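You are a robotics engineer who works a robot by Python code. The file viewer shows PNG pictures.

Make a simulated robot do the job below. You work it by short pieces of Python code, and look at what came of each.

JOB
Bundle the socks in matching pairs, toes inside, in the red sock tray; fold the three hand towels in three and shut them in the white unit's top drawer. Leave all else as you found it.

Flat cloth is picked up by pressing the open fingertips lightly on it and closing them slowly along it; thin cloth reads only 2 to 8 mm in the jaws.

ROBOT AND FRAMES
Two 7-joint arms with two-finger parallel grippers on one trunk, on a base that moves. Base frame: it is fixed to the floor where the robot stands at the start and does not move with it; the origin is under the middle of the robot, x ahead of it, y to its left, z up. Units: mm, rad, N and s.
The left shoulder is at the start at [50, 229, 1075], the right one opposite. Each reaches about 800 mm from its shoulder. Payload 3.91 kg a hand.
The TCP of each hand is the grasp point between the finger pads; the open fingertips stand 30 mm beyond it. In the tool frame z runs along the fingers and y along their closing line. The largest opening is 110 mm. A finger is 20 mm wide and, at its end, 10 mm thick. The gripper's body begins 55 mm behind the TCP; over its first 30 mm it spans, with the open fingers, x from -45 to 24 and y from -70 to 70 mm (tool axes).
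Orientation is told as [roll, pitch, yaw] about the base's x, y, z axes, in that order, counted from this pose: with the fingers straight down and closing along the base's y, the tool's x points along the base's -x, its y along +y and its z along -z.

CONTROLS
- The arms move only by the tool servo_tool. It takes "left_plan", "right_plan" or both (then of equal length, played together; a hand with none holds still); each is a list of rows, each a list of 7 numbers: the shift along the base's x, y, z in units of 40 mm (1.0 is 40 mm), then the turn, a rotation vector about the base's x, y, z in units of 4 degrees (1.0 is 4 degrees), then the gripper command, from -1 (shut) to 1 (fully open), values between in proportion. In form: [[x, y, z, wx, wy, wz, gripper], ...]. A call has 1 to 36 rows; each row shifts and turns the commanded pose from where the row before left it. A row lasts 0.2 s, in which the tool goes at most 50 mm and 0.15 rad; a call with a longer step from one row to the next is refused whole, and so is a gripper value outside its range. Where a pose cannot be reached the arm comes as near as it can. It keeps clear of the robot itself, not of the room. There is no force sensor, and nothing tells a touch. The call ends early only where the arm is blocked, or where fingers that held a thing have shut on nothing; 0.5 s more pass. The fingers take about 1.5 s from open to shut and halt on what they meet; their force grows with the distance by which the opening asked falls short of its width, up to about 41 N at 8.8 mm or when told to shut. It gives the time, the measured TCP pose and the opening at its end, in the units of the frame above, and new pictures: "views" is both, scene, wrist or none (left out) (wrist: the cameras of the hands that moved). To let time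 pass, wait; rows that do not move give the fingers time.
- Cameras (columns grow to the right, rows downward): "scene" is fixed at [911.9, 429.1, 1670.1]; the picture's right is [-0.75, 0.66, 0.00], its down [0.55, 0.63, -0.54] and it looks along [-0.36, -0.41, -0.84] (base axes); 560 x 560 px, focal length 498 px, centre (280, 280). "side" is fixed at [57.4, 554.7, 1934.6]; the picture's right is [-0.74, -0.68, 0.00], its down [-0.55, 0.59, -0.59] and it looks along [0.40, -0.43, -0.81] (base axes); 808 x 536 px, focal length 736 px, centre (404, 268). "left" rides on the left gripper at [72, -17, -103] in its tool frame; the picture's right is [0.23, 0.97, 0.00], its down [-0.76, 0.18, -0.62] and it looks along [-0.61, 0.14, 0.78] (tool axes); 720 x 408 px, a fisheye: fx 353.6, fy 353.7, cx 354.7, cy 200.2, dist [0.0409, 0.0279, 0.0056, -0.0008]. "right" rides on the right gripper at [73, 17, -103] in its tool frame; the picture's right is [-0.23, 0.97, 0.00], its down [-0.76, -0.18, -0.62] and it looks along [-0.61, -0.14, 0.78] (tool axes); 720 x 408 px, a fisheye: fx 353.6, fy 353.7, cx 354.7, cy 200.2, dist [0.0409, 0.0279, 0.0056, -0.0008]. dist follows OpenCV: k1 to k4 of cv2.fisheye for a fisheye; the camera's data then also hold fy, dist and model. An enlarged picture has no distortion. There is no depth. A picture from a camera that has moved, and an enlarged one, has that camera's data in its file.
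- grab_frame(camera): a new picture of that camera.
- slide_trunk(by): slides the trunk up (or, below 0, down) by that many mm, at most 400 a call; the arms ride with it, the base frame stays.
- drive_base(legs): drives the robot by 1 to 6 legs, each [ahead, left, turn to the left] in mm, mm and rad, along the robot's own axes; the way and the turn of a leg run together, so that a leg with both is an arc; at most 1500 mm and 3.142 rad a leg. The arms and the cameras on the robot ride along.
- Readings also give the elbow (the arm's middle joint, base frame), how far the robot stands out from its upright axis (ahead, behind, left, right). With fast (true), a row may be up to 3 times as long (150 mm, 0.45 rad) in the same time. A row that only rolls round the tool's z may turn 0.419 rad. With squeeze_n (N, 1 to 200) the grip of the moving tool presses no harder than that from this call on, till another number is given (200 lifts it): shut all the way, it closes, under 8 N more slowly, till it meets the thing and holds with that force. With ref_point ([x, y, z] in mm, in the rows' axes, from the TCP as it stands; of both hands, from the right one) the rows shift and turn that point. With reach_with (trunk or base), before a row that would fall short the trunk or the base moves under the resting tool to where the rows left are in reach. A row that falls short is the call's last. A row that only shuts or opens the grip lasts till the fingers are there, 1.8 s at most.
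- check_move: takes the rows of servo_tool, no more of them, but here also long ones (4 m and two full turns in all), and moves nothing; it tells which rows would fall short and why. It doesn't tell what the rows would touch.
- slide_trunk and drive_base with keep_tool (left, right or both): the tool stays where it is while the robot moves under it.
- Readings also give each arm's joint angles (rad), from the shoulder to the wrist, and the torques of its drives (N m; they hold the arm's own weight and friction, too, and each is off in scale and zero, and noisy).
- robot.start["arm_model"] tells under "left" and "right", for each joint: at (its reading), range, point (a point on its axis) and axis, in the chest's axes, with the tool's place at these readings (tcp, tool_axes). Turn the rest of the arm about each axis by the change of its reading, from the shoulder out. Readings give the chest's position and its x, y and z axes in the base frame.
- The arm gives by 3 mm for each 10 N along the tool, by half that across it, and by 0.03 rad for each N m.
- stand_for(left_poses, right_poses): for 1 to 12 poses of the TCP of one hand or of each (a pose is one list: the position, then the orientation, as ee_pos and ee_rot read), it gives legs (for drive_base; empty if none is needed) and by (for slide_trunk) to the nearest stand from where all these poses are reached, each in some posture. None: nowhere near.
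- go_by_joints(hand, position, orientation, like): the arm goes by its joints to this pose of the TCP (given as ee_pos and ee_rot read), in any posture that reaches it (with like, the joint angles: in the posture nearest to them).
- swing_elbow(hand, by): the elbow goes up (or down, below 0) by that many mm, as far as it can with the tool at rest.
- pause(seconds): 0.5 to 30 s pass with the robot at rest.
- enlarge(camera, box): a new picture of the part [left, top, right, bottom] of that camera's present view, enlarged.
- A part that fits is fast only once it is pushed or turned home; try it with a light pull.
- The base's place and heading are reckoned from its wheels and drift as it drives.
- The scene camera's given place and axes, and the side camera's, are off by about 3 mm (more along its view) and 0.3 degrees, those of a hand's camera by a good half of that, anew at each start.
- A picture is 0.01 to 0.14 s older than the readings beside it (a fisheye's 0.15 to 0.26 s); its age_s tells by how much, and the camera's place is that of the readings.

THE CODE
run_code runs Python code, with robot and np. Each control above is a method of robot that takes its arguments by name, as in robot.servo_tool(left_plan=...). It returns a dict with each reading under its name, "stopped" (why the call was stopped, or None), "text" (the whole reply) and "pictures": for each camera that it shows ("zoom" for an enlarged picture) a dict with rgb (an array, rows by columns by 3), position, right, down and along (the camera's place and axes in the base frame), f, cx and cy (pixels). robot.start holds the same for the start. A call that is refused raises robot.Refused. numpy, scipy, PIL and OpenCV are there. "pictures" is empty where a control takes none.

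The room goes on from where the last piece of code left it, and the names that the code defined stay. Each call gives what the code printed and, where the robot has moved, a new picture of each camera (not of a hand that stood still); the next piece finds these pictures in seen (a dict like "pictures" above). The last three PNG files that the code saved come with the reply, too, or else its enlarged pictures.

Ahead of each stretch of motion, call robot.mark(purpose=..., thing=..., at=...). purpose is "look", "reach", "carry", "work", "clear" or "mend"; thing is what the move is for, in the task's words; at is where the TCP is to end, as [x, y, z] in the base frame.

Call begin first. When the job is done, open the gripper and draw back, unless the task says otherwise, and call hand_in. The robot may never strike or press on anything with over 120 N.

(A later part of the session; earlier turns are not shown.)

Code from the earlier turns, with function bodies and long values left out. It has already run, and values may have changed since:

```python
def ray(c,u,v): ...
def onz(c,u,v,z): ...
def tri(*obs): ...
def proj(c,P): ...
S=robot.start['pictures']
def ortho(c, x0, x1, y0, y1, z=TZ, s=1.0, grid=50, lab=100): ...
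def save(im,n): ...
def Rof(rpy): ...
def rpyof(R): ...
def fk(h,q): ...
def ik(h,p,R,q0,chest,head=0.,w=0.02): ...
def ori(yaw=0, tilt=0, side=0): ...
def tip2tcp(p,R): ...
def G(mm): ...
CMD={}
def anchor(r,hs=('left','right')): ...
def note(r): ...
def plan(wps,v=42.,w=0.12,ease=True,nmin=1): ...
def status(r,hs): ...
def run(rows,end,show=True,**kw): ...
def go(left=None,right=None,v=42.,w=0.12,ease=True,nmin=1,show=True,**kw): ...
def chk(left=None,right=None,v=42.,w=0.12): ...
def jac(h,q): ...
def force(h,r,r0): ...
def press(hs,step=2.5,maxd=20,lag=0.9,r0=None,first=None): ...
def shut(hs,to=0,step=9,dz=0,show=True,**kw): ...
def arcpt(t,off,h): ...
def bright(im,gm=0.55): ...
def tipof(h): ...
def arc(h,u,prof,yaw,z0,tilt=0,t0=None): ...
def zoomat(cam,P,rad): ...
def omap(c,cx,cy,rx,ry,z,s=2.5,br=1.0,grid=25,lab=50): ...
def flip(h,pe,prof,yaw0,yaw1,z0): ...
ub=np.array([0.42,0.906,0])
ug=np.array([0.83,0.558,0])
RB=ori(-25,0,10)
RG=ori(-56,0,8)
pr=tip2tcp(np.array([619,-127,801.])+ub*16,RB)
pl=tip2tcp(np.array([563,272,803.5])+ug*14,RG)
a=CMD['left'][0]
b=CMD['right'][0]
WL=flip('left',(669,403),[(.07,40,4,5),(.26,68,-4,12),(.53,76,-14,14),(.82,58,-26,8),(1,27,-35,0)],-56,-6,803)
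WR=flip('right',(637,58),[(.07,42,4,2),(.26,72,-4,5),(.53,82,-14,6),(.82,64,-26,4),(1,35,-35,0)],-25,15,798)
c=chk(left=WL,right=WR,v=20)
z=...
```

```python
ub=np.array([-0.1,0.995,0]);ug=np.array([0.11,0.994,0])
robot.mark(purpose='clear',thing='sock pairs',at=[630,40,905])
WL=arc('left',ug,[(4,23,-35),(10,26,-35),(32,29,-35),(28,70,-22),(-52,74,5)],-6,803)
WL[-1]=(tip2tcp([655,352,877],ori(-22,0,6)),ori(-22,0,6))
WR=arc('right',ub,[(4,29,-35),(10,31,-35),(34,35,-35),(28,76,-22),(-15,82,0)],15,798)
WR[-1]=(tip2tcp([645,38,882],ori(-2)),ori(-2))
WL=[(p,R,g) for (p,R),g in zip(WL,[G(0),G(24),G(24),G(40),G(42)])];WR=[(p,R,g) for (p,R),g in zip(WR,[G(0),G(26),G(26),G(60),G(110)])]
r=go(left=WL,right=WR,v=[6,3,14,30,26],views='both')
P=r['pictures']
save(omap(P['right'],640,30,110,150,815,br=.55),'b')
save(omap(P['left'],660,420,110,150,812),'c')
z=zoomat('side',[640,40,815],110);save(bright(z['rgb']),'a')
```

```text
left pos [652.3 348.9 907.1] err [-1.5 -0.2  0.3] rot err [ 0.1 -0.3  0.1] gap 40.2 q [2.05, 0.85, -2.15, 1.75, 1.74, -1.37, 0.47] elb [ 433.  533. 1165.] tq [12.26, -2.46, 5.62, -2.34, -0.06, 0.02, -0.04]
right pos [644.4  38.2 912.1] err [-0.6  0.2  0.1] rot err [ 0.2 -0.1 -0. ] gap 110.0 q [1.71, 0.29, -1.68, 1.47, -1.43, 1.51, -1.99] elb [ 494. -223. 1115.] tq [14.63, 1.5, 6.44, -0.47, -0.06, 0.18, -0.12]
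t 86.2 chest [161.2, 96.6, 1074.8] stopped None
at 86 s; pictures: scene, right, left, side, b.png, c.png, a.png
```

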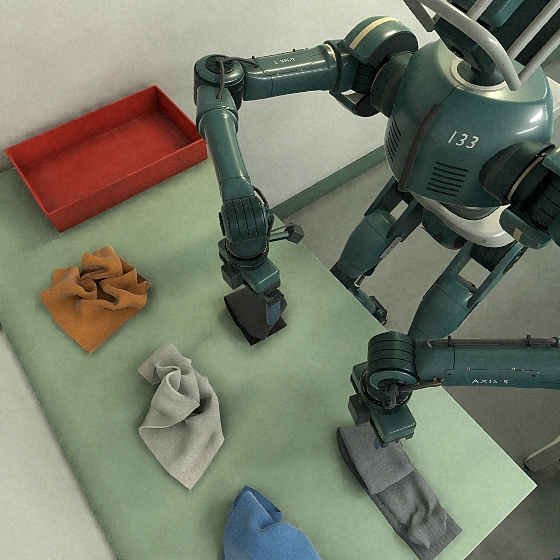

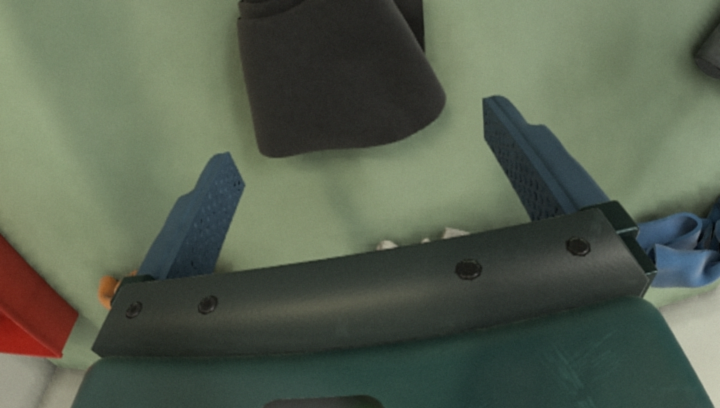

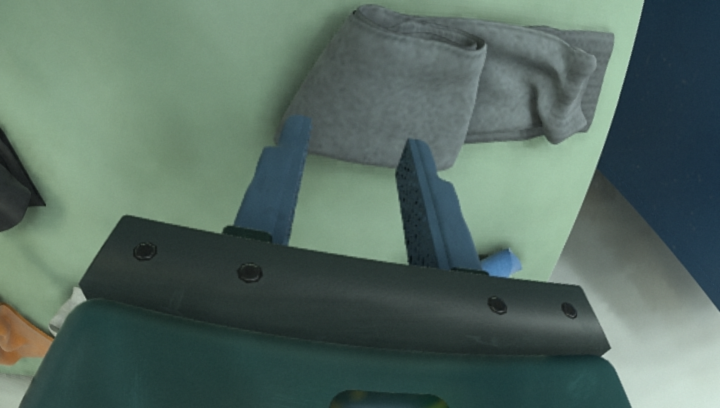

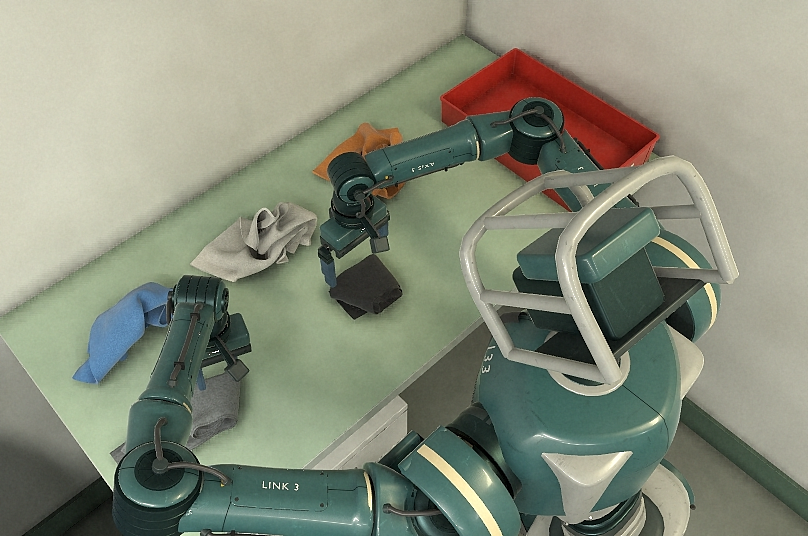

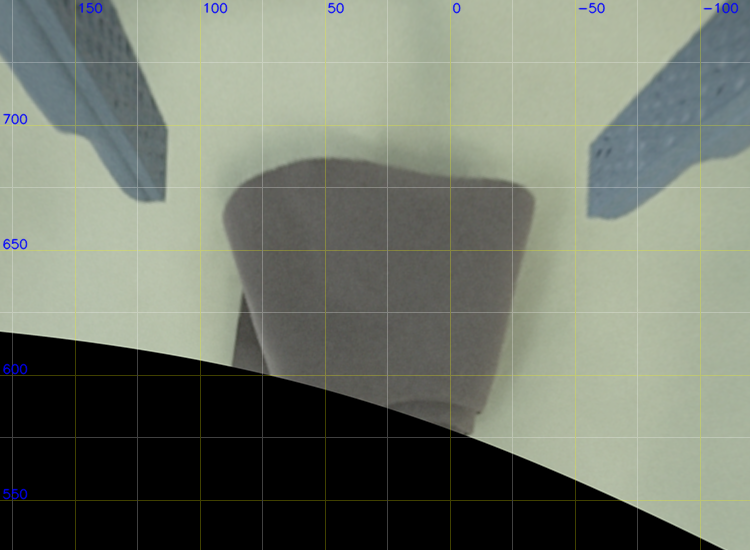

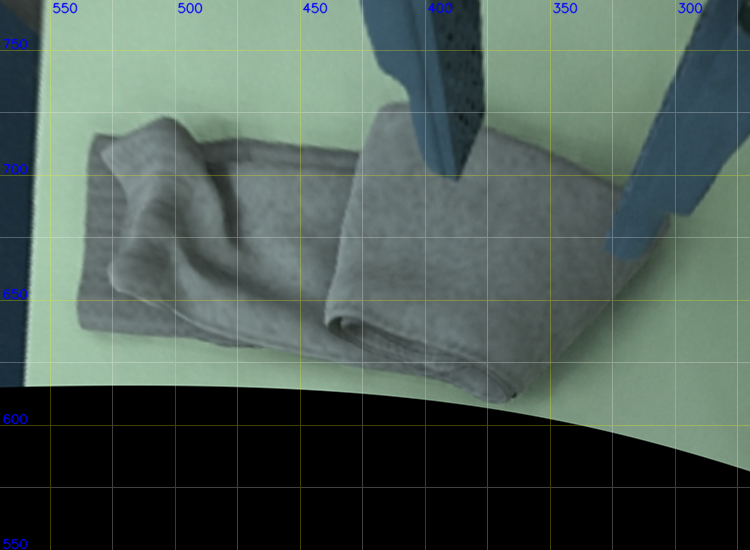

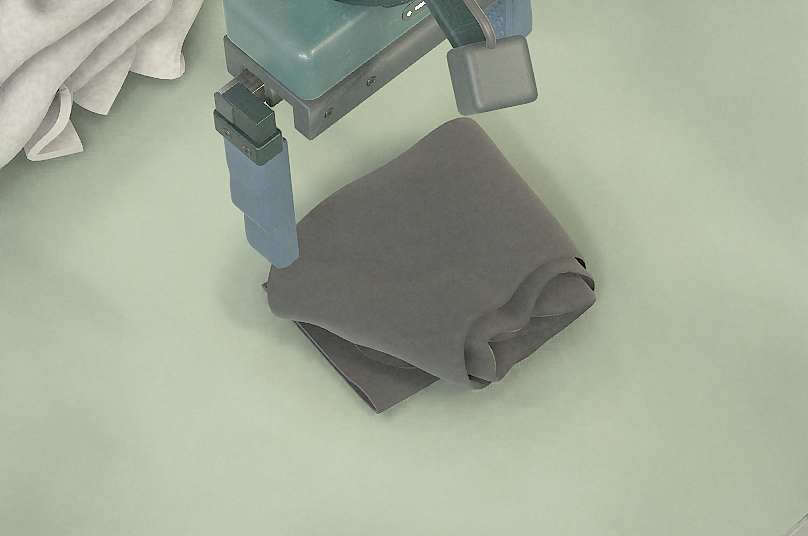

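```python
print([onz(S['scene'],u,v,877) for u,v in [(157,85),(206,136),(49,214),(5,149)]])
ug=np.array([0.47,0.883,0]);RG=ori(-28,0,10)
pl=tip2tcp(np.array([653,327,805.])+ug*16,RG)
RB=ori(0);pr=np.array([630,30,828.])
robot.mark(purpose='reach',thing='black bundle, fold of the grey pair',at=pr.tolist())
r=go(left=[(pl+[-1,-2,36],RG,G(42)),(pl,)],right=[(pr+[1,0,46],RB,G(110)),(pr,)],v=[26,15])
```

```text
[array([ 422.8, -601.3,  877. ]), array([ 442.5, -367.6,  877. ]), array([ 828.2, -392. ,  877. ]), array([ 813. , -634.9,  877. ])]
left pos [656.9 335.3 837.3] err [-1.2 -1.2  2.8] rot err [ 0.1 -0.2 -0.1] gap 40.0 q [1.87, 0.79, -2.14, 1.76, 1.55, -1.27, 0.5] elb [ 458.  518. 1133.] tq [11.2, -0.67, 3.97, -1.64, -0.19, 0.04, 0.05]
right pos [628.9  29.8 829. ] err [-1.1 -0.2  1. ] rot err [ 0.2 -0.2 -0.2] gap 110.0 q [1.58, 0.33, -1.76, 1.55, -1.56, 1.38, -1.98] elb [ 493. -233. 1075.] tq [14.23, 1.8, 5.99, 0.56, -0.09, 0.1, -0.07]
t 87.7 chest [160.8, 96.0, 1075.8] stopped None
at 88 s; pictures: scene, right, left, side
```

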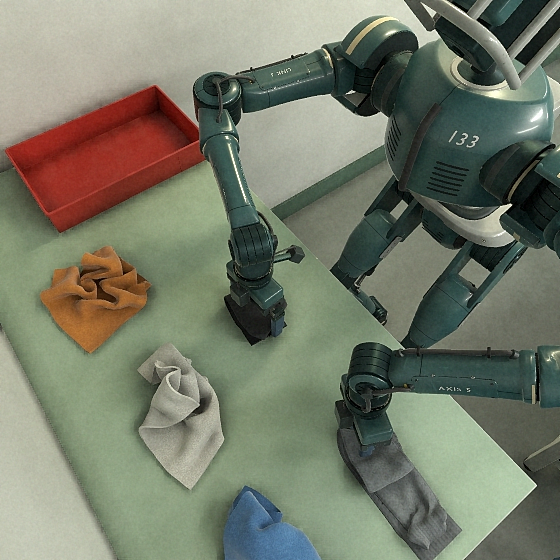

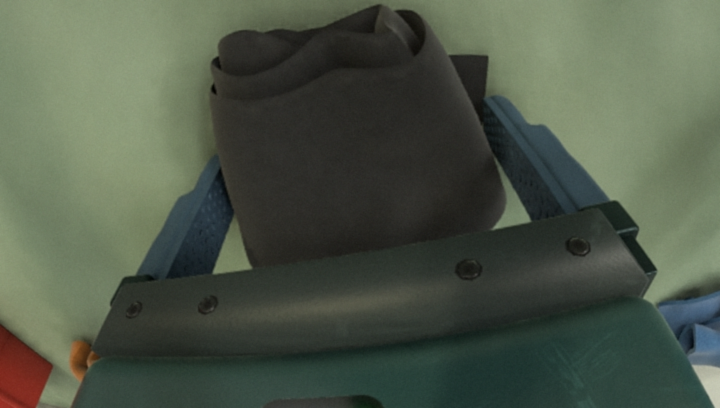

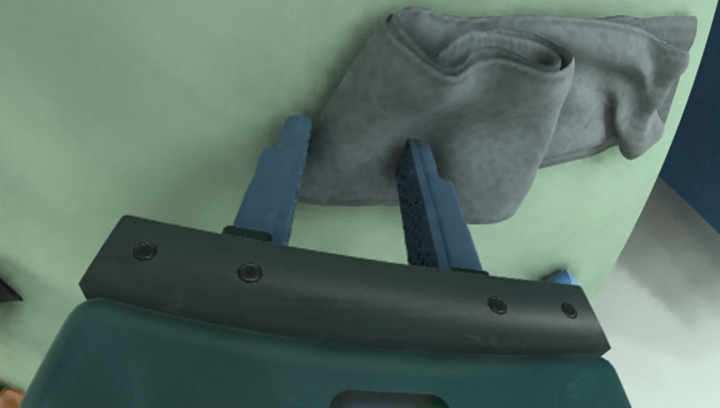

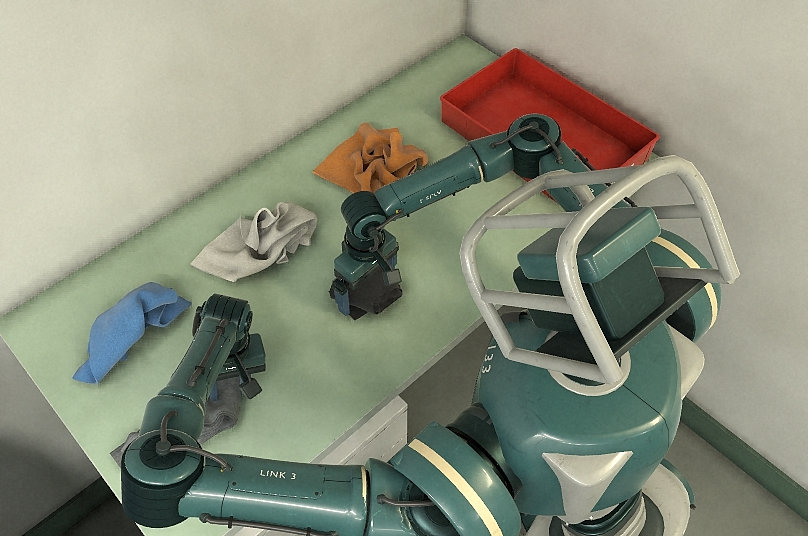

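```python
a=CMD['left'][0];b=CMD['right'][0]
r=go(left=[(a+ug*13+[0,0,-0.5],None,G(0)),(None,None,G(0))],right=[(b+[0,0,-1],None,G(48)),(None,None,G(48))],v=2.0,ease=False)
z=robot.enlarge(camera='right', box=[150,0,570,280])['pictures']['zoom'];save(bright(z['rgb']),'a')
z=zoomat('side',[640,40,825],100);save(bright(z['rgb']),'b')
```

```text
left pos [663.6 345.1 839.2] err [-0.6 -2.9  5.2] rot err [ 0.1 -0.2 -0.1] gap 6.6 q [1.87, 0.81, -2.14, 1.73, 1.56, -1.27, 0.45] elb [ 456.  521. 1132.] tq [9.22, -0.51, 2.64, -1.33, -0.07, -0.11, -0.01]
right pos [628.7  29.6 828.9] err [-1.3 -0.4  1.9] rot err [ 0.2 -0.2 -0.2] gap 47.8 q [1.58, 0.33, -1.76, 1.55, -1.56, 1.38, -1.98] elb [ 493. -233. 1074.] tq [13.24, 1.6, 5.05, 0.12, -0.19, 0.3, -0.1]
t 94.7 chest [160.4, 95.9, 1075.7] stopped None
at 95 s; pictures: scene, right, left, side, a.png, b.png
```

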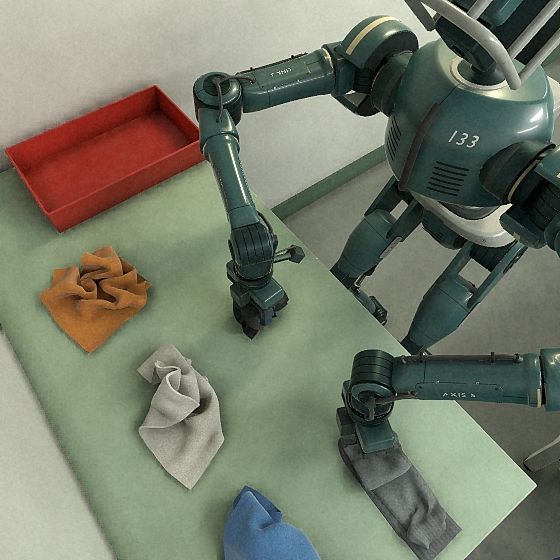

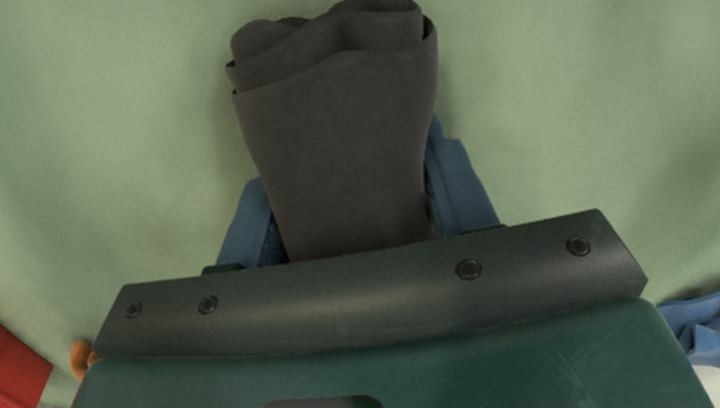

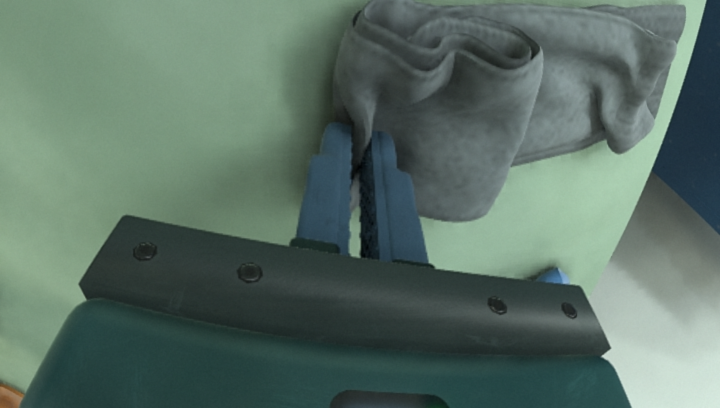

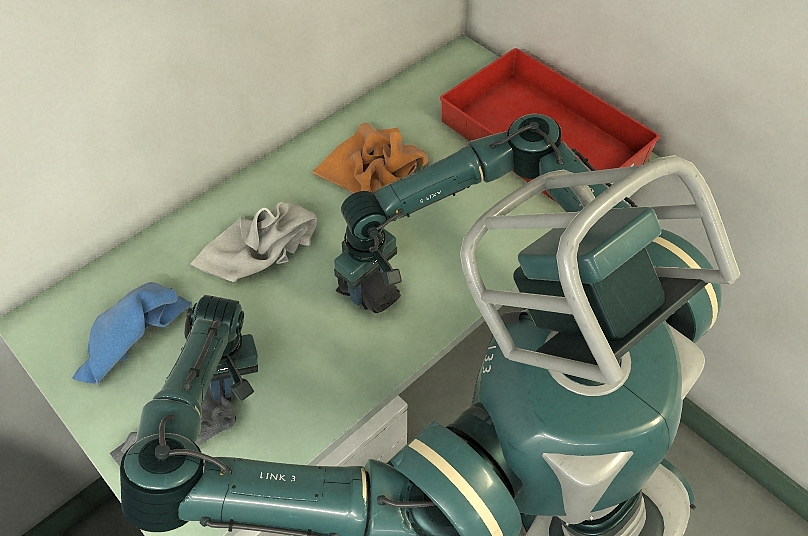

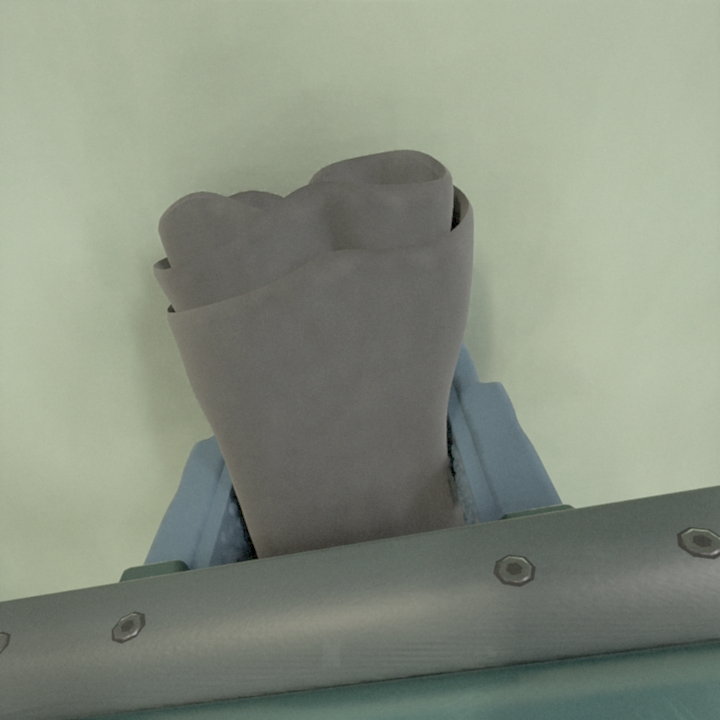

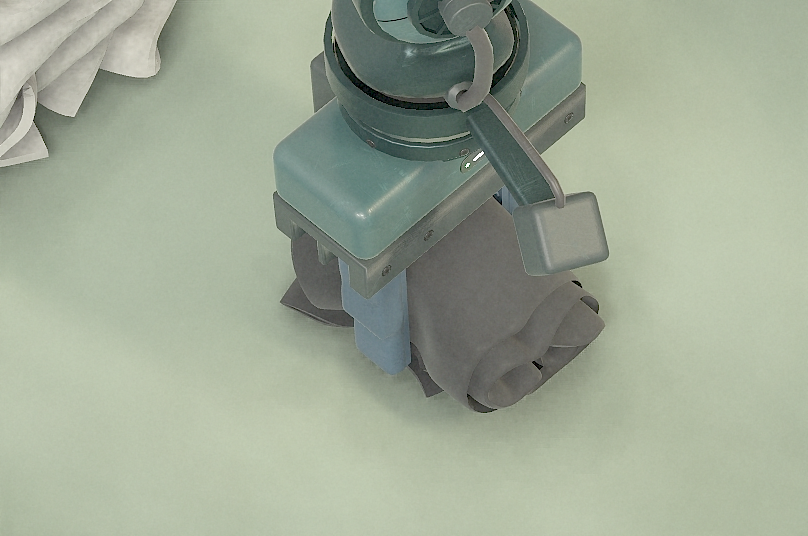

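```python
robot.mark(purpose='carry',thing='black bundle',at=[645,-500,840])
a=CMD['left'][0];b=CMD['right'][0]
WR=[(b,None,G(35)),(b+[0,-12,55],),(np.array([622,-170,945.]),ori(-28)),(np.array([630,-380,955.]),ori(-70)),(np.array([643,-495,925.]),ori(-93))]
WL=[(a+[0,0,5],),(a+[-2,-14,11],),(a+[-13,-120,10],),(a+[-27,-250,9],),(a+[-36,-340,8],)]
vv=[2,22,34,34,30]
c=chk(left=WL,right=WR,v=vv)
if 'every row' in c['text']:
    r=go(left=WL,right=WR,v=vv)
    z=zoomat('scene',[645,-495,880],110);save(bright(z['rgb']),'a')
    z=zoomat('side',[645,-495,880],110);save(bright(z['rgb']),'b')
```

```text
23 rows: every row is in reach
left pos [626.9   7.1 842.8] err [-1.3 -0.9  0.8] rot err [-0.1  0.1 -0. ] gap 6.2 q [1.72, -0.11, -1.93, 1.24, 1.73, -1.4, 0.87] elb [ 524.  253. 1114.] tq [15.0, 1.7, 4.82, -1.77, -0.13, 0.07, 0.04]
right pos [ 642.1 -495.4  925.1] err [-0.9 -0.4  0.1] rot err [-0.  -0.2  0. ] gap 33.4 q [1.75, 1.04, -1.75, 0.85, -1.48, 1.6, -1.77] elb [ 356. -401. 1102.] tq [13.3, -0.35, 4.55, 0.31, -0.14, 0.03, -0.07]
t 100.1 chest [161.1, 96.4, 1075.0] stopped None
at 101 s; pictures: scene, right, left, side, a.png, b.png
```

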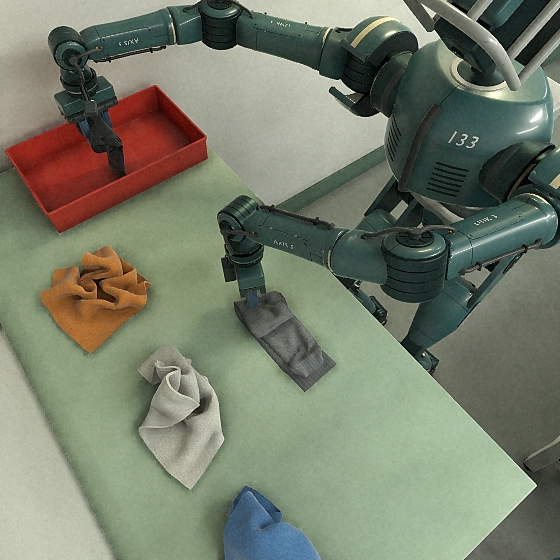

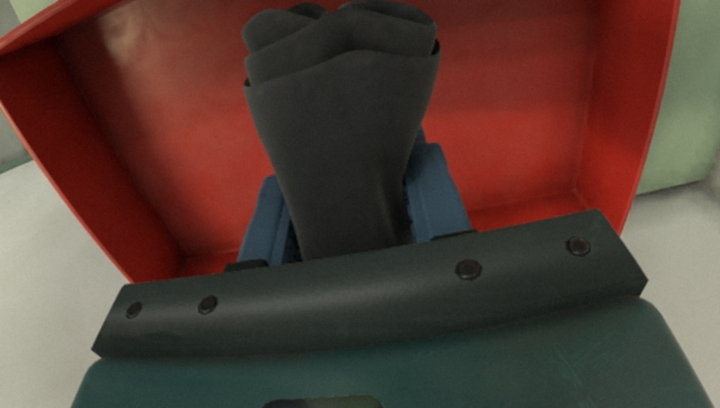

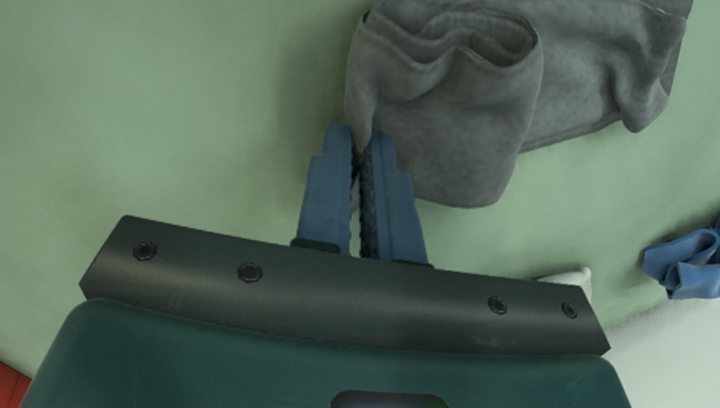

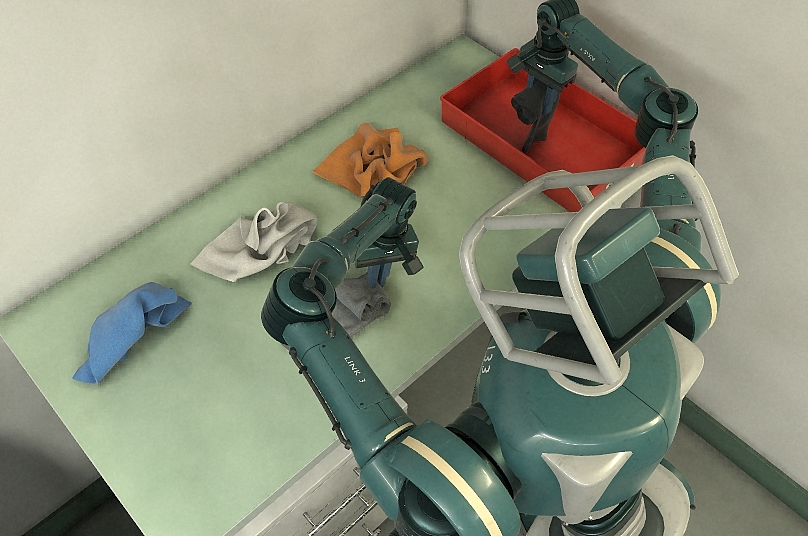

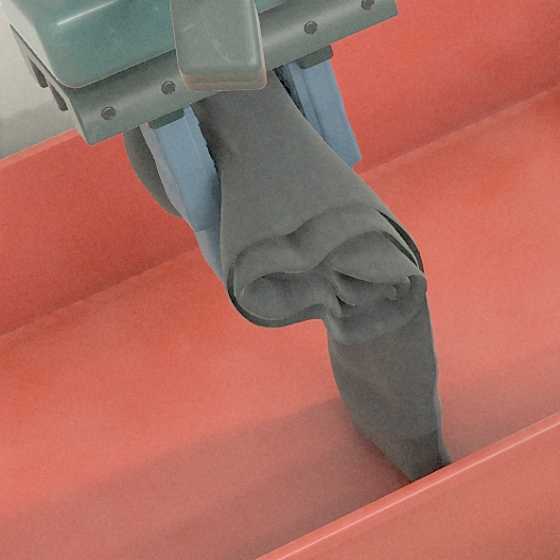

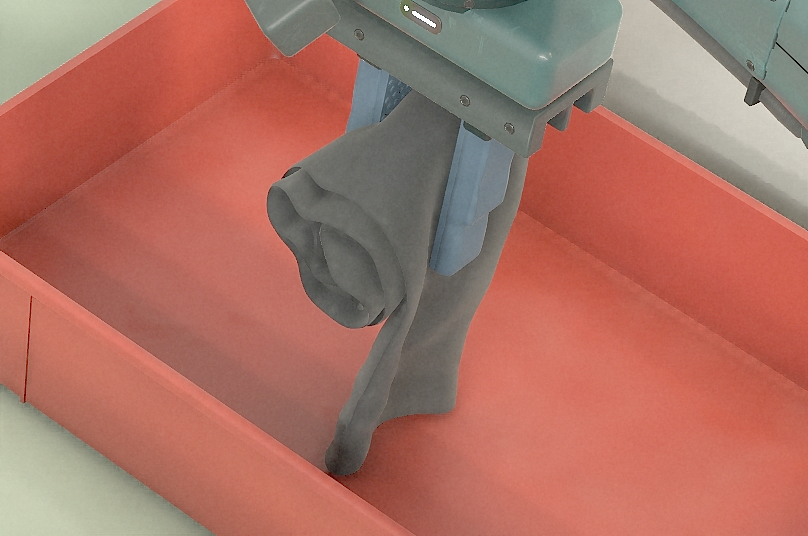

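```python
za=zoomat('scene',[645,-495,880],110);zb=zoomat('side',[645,-495,880],110)
for nm,a,b in [('flap near corner',(432,475),(345,468)),('flap far corner',(352,425),(452,410)),('finger -x tip',(345,166),(452,270))]:
    print(nm,tri((za,*a),(zb,*b)))
print(onz(zb,345,470,808),onz(zb,452,412,808),onz(zb,380,425,808))
print('tray floor corner',onz(zb,280,57,806),onz(zb,5,240,806))
zc=zoomat('scene',[640,90,815],150)
save(omap(zc,640,90,110,150,812),'a')
save(omap(seen['left'],640,90,110,150,812),'b')
```

```text
flap near corner (array([ 632.7, -453.9,  808.2]), [1.5, 1.5])
flap far corner (array([ 632.7, -531. ,  780.8]), [5.2, 5.2])
finger -x tip (array([ 613.8, -476.7,  919.6]), [6.2, 6.2])
[ 632.8 -455.2  808. ] [ 620.8 -511.5  808. ] [ 637.9 -485.5  808. ]
tray floor corner [ 810.4 -643.   806. ] [ 823.2 -468.8  806. ]
at 101 s; pictures: a.png, b.png
```

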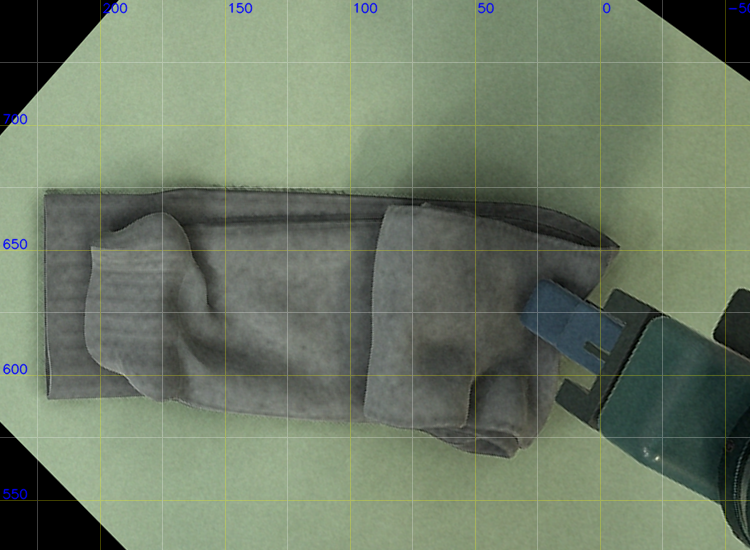

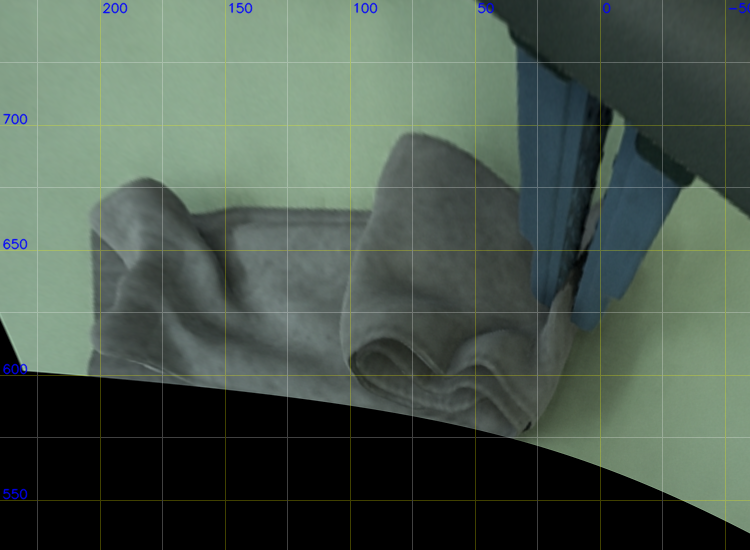

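```python
def tp(p,R,g=None): return (tip2tcp(p,R),R,g)
WR=[tp([622,-496,886],ori(-93)),tp([598,-497,868],ori(-93)),tp([578,-498,844],ori(-93)),tp([568,-499,824],ori(-93,0,-8)),tp([574,-499,818],ori(-93,0,-25))]
WL=flip('left',(630,176),[(.07,44,4,2),(.26,74,-4,5),(.53,84,-14,6),(.82,65,-26,4),(1,35,-35,0)],-28,20,803)
c=chk(left=WL,right=WR,v=18)
robot.mark(purpose='carry',thing='black bundle',at=WR[-1][0].tolist())
if 'every row' in c['text']:
    r=go(left=WL,right=WR,v=18)
    z=zoomat('scene',[590,-495,830],110);save(bright(z['rgb']),'a')
    z=zoomat('side',[590,-495,830],110);save(bright(z['rgb']),'b')
```

```text
15 rows: every row is in reach
left pos [623.2 191.2 863.4] err [-0.9 -1.   0.8] rot err [ 0.3 -0.1 -0. ] gap 4.8 q [1.66, 0.93, -1.86, 1.99, 1.61, -0.74, 1.42] elb [ 438.  547. 1086.] tq [11.92, -0.66, 6.19, -0.5, 0.1, 0.48, 0.14]
right pos [ 586.1 -499.7  845.2] err [-0.6 -0.   0. ] rot err [ 0.2 -0.1 -0.2] gap 33.4 q [1.56, 0.86, -1.91, 0.54, -1.42, 1.8, -1.93] elb [ 402. -370. 1066.] tq [14.62, 1.7, 2.69, -0.87, -0.26, 0.41, -0.11]
t 104.7 chest [161.0, 96.1, 1075.5] stopped None
at 105 s; pictures: scene, right, left, side, a.png, b.png
```

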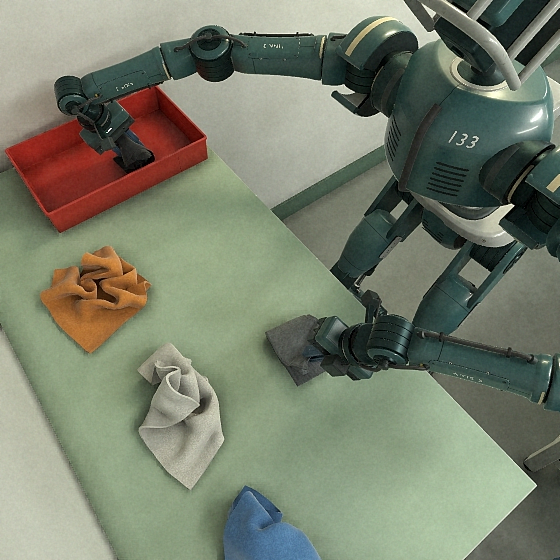

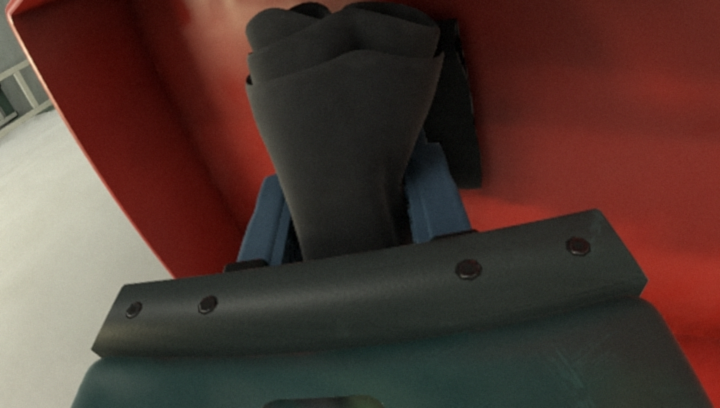

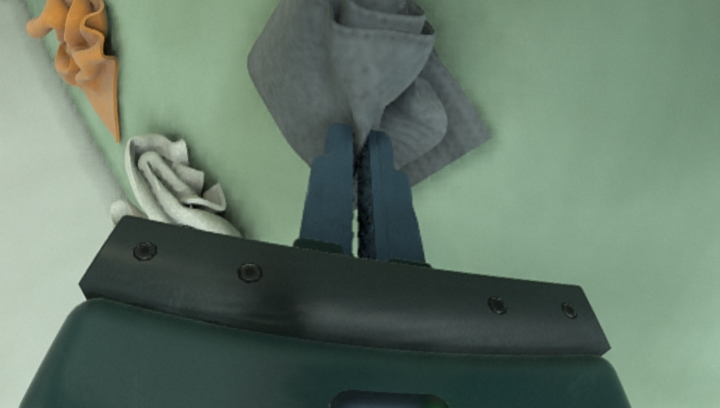

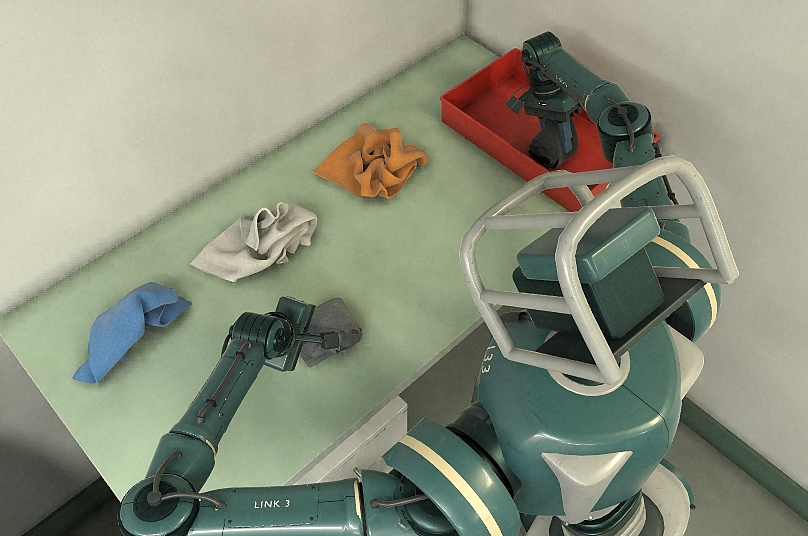

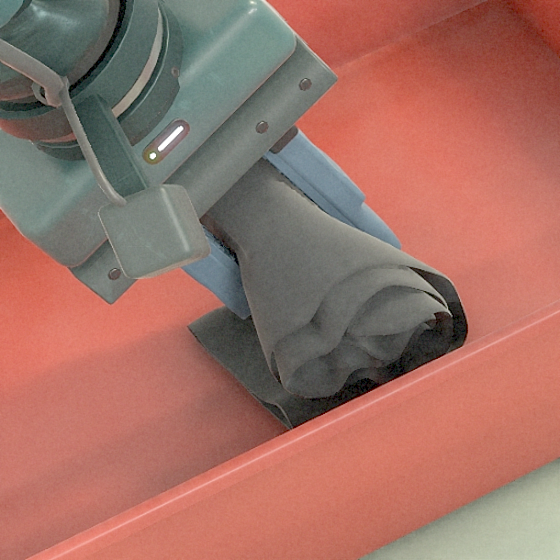

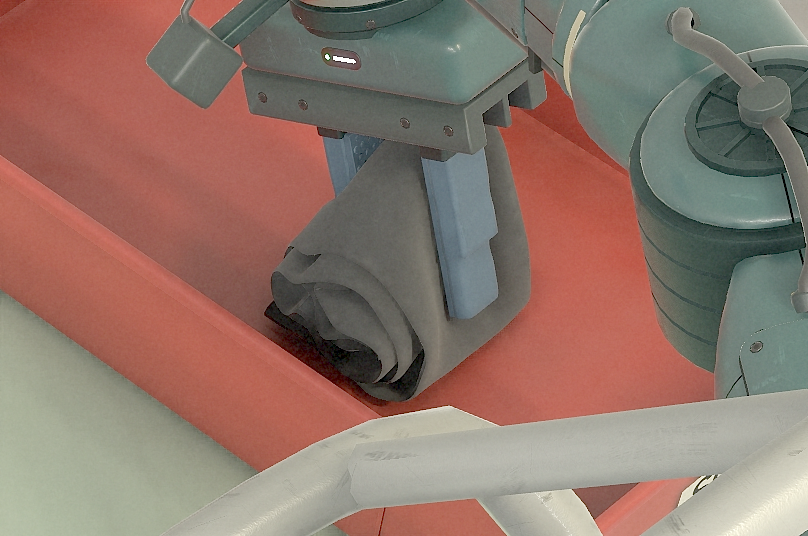

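```python
ug=np.array([-0.1,0.995,0])
robot.mark(purpose='clear',thing='sock bundles',at=[600,-420,960])
WL=arc('left',ug,[(4,29,-35),(10,31,-35),(34,35,-35),(55,85,-24)],20,803)
WL=[(p,R,g) for (p,R),g in zip(WL,[G(0),G(26),G(26),G(45)])]+[tp([600,340,930],ori(0),G(45))]
WR=[tp([577,-499,821],ori(-93,0,-25),G(48)),tp([582,-499,828],ori(-93,0,-25),G(78)),tp([592,-499,852],ori(-93,0,-22),G(88)),tp([604,-485,900],ori(-98,0,-12),G(100)),tp([600,-380,935],ori(-115),G(110))]
r=go(left=WL,right=WR,v=[5,3,14,28,36])
z=zoomat('scene',[590,-495,830],110);save(bright(z['rgb']),'a')
z=zoomat('side',[630,150,820],100);save(z['rgb'],'b')
zc=zoomat('scene',[630,150,815],130)
save(omap(zc,630,150,100,120,818),'c')
```

```text
left pos [598.8 339.  960.5] err [-1.2 -1.   0.5] rot err [-0.1  0.1  0.2] gap 44.6 q [2.0, 1.02, -1.85, 1.92, 1.8, -1.58, 0.93] elb [ 403.  567. 1144.] tq [11.3, -3.07, 5.57, -1.98, 0.06, -0.03, 0.06]
right pos [ 599.5 -380.1  965.5] err [-0.5 -0.1  0.5] rot err [-0.1 -0.2  0.2] gap 108.8 q [1.91, 1.21, -1.77, 1.49, -1.47, 1.7, -0.92] elb [ 304. -425. 1115.] tq [11.31, -1.62, 6.43, 0.38, 0.04, 0.13, -0.16]
t 108.4 chest [161.3, 96.4, 1075.9] stopped None
at 108 s; pictures: scene, right, left, side, a.png, b.png, c.png
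```

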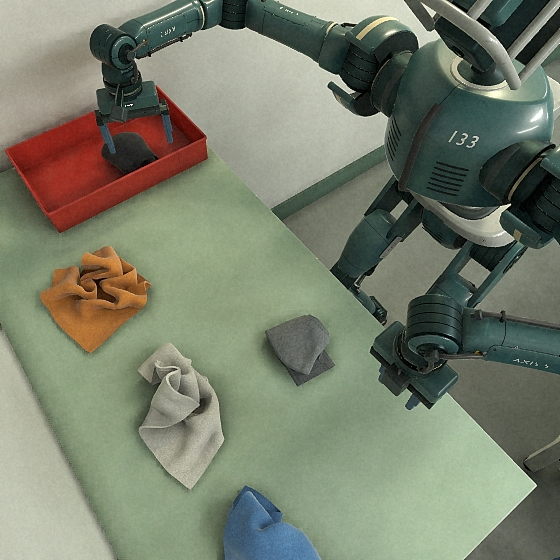

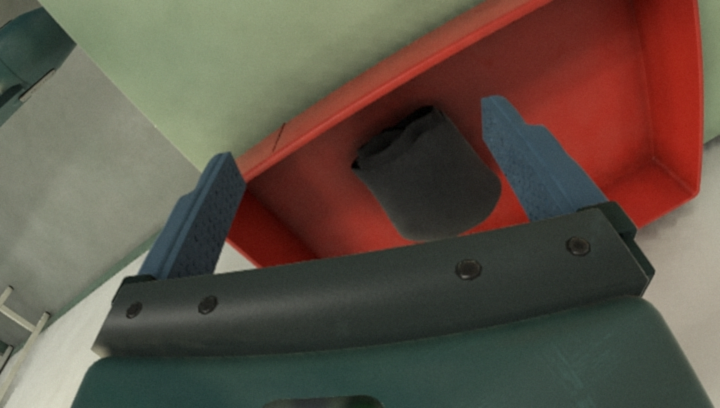

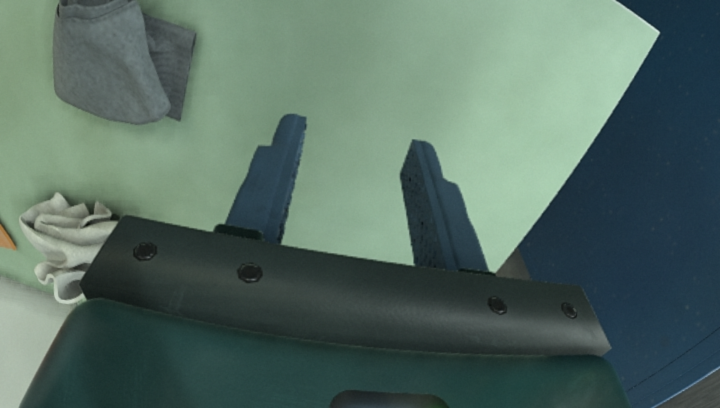

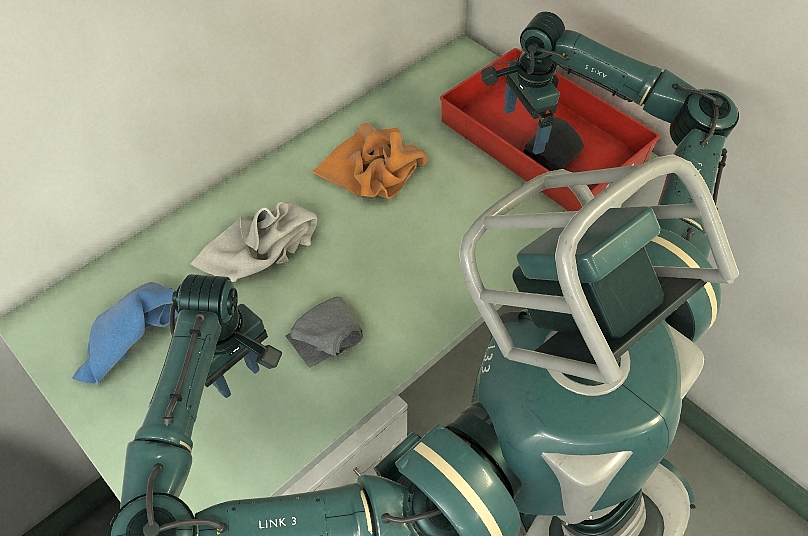

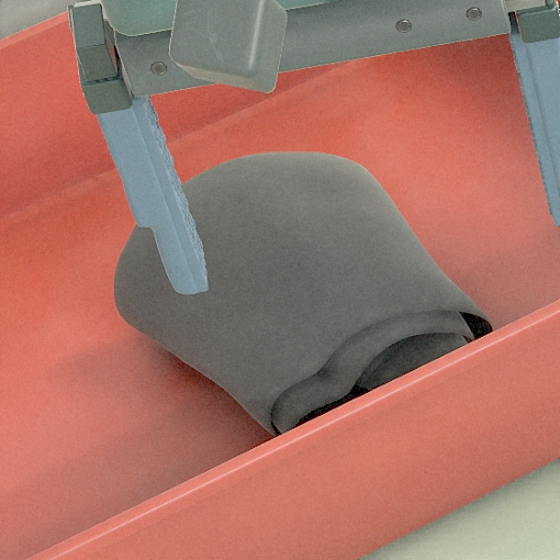

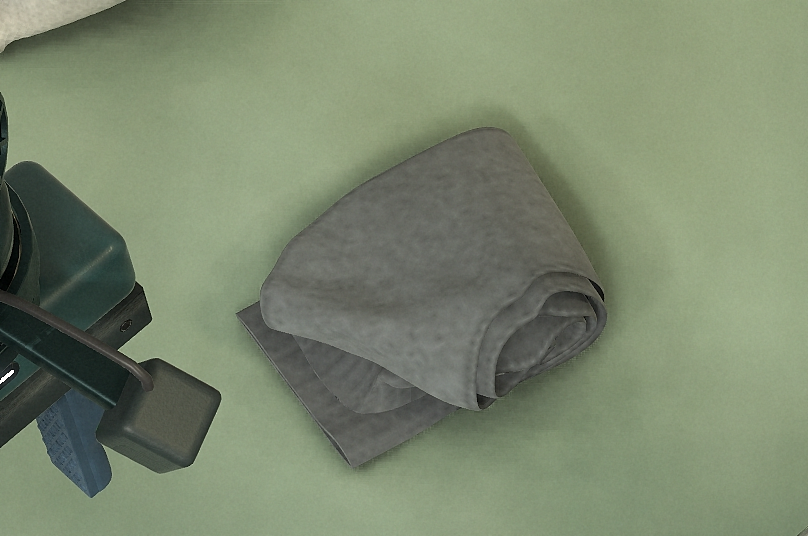

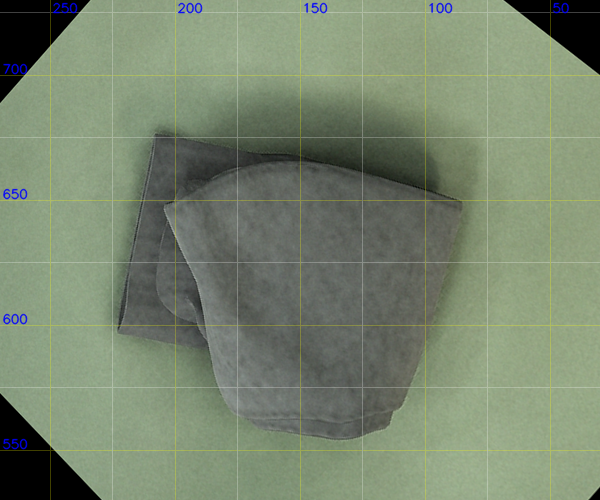

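```python
RB=ori(-190);pr=np.array([619,143,828.])
WR=[(np.array([610,-100,945.]),ori(-152)),(pr+[0,-22,78],ori(-186)),(pr+[0,0,42],RB),(pr,RB)]
vv=[42,42,28,15]
c=chk(right=WR,v=vv)
robot.mark(purpose='reach',thing='grey bundle',at=pr.tolist())
if 'every row' in c['text']: r=go(right=WR,v=vv)
```

```text
18 rows: every row is in reach
right pos [618.6 142.7 831.1] err [-0.4 -0.3  3.1] rot err [-0.5 -0.  -0.1] gap 109.0 q [1.68, -0.04, -1.89, 1.31, -1.38, 1.29, 1.42] elb [ 507. -123. 1101.] tq [12.82, 0.89, 4.66, -0.39, -0.01, -0.18, -0.12]
t 112.2 chest [160.8, 96.3, 1075.1] stopped None
at 112 s; pictures: scene, right, side
```

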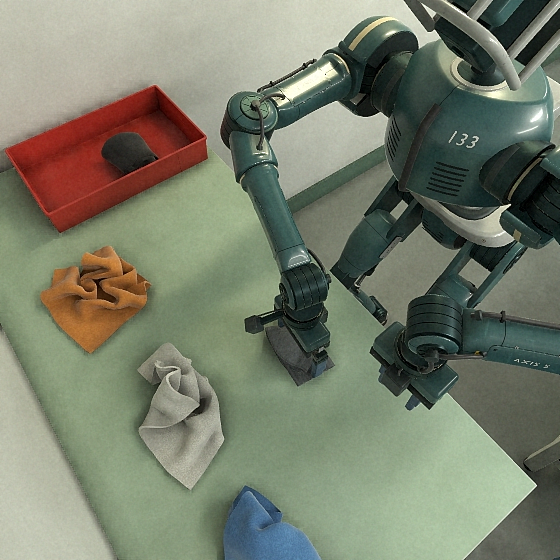

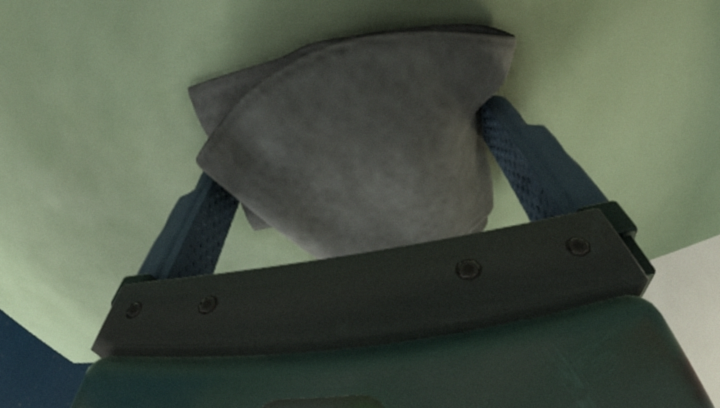

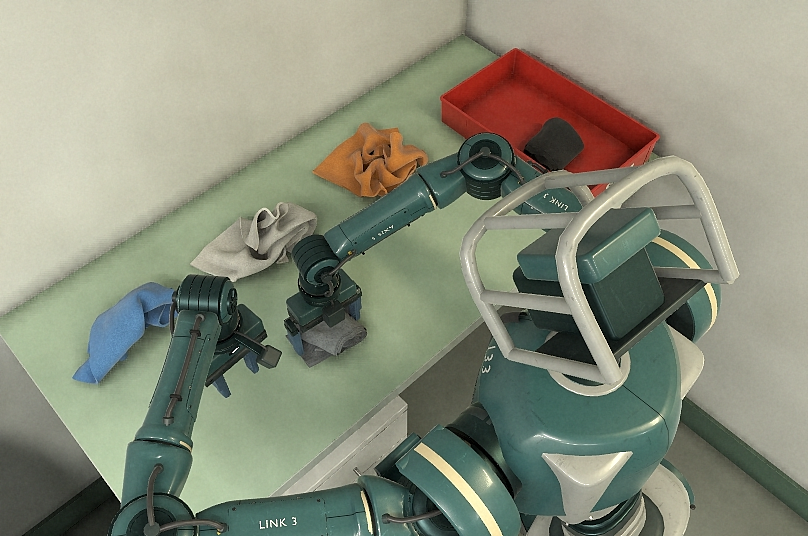

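```python
r=shut(['right'],to=34,step=9,show=False)
print(r['right_finger_gap'])
robot.mark(purpose='carry',thing='grey bundle',at=[720,-505,845])
b=CMD['right'][0]
WR=[(b+[0,-10,60],),(np.array([622,-40,990.]),ori(-168)),(np.array([635,-330,1025.]),ori(-115)),(np.array([642,-470,1005.]),ori(-96)),(np.array([645,-508,948.]),ori(-93))]
vv=[22,36,36,32,24]
c=chk(right=WR,v=vv)
if 'every row' in c['text']:
    r=go(right=WR,v=vv)
    za=zoomat('scene',[645,-505,880],120);save(bright(za['rgb'],.8),'a')
    zb=zoomat('side',[645,-505,880],120);save(bright(zb['rgb'],.8),'b')
```

```text
33.2
25 rows: every row is in reach
right pos [ 645.4 -508.3  949. ] err [ 0.4 -0.3  1. ] rot err [-0.3 -0.1 -0.1] gap 32.2 q [1.77, 0.99, -1.71, 0.72, -1.52, 1.67, -1.84] elb [ 369. -393. 1109.] tq [13.63, -0.6, 4.0, 0.44, -0.03, 0.04, -0.06]
t 125.5 chest [161.2, 96.3, 1075.1] stopped None
at 126 s; pictures: scene, right, side, a.png, b.png
```

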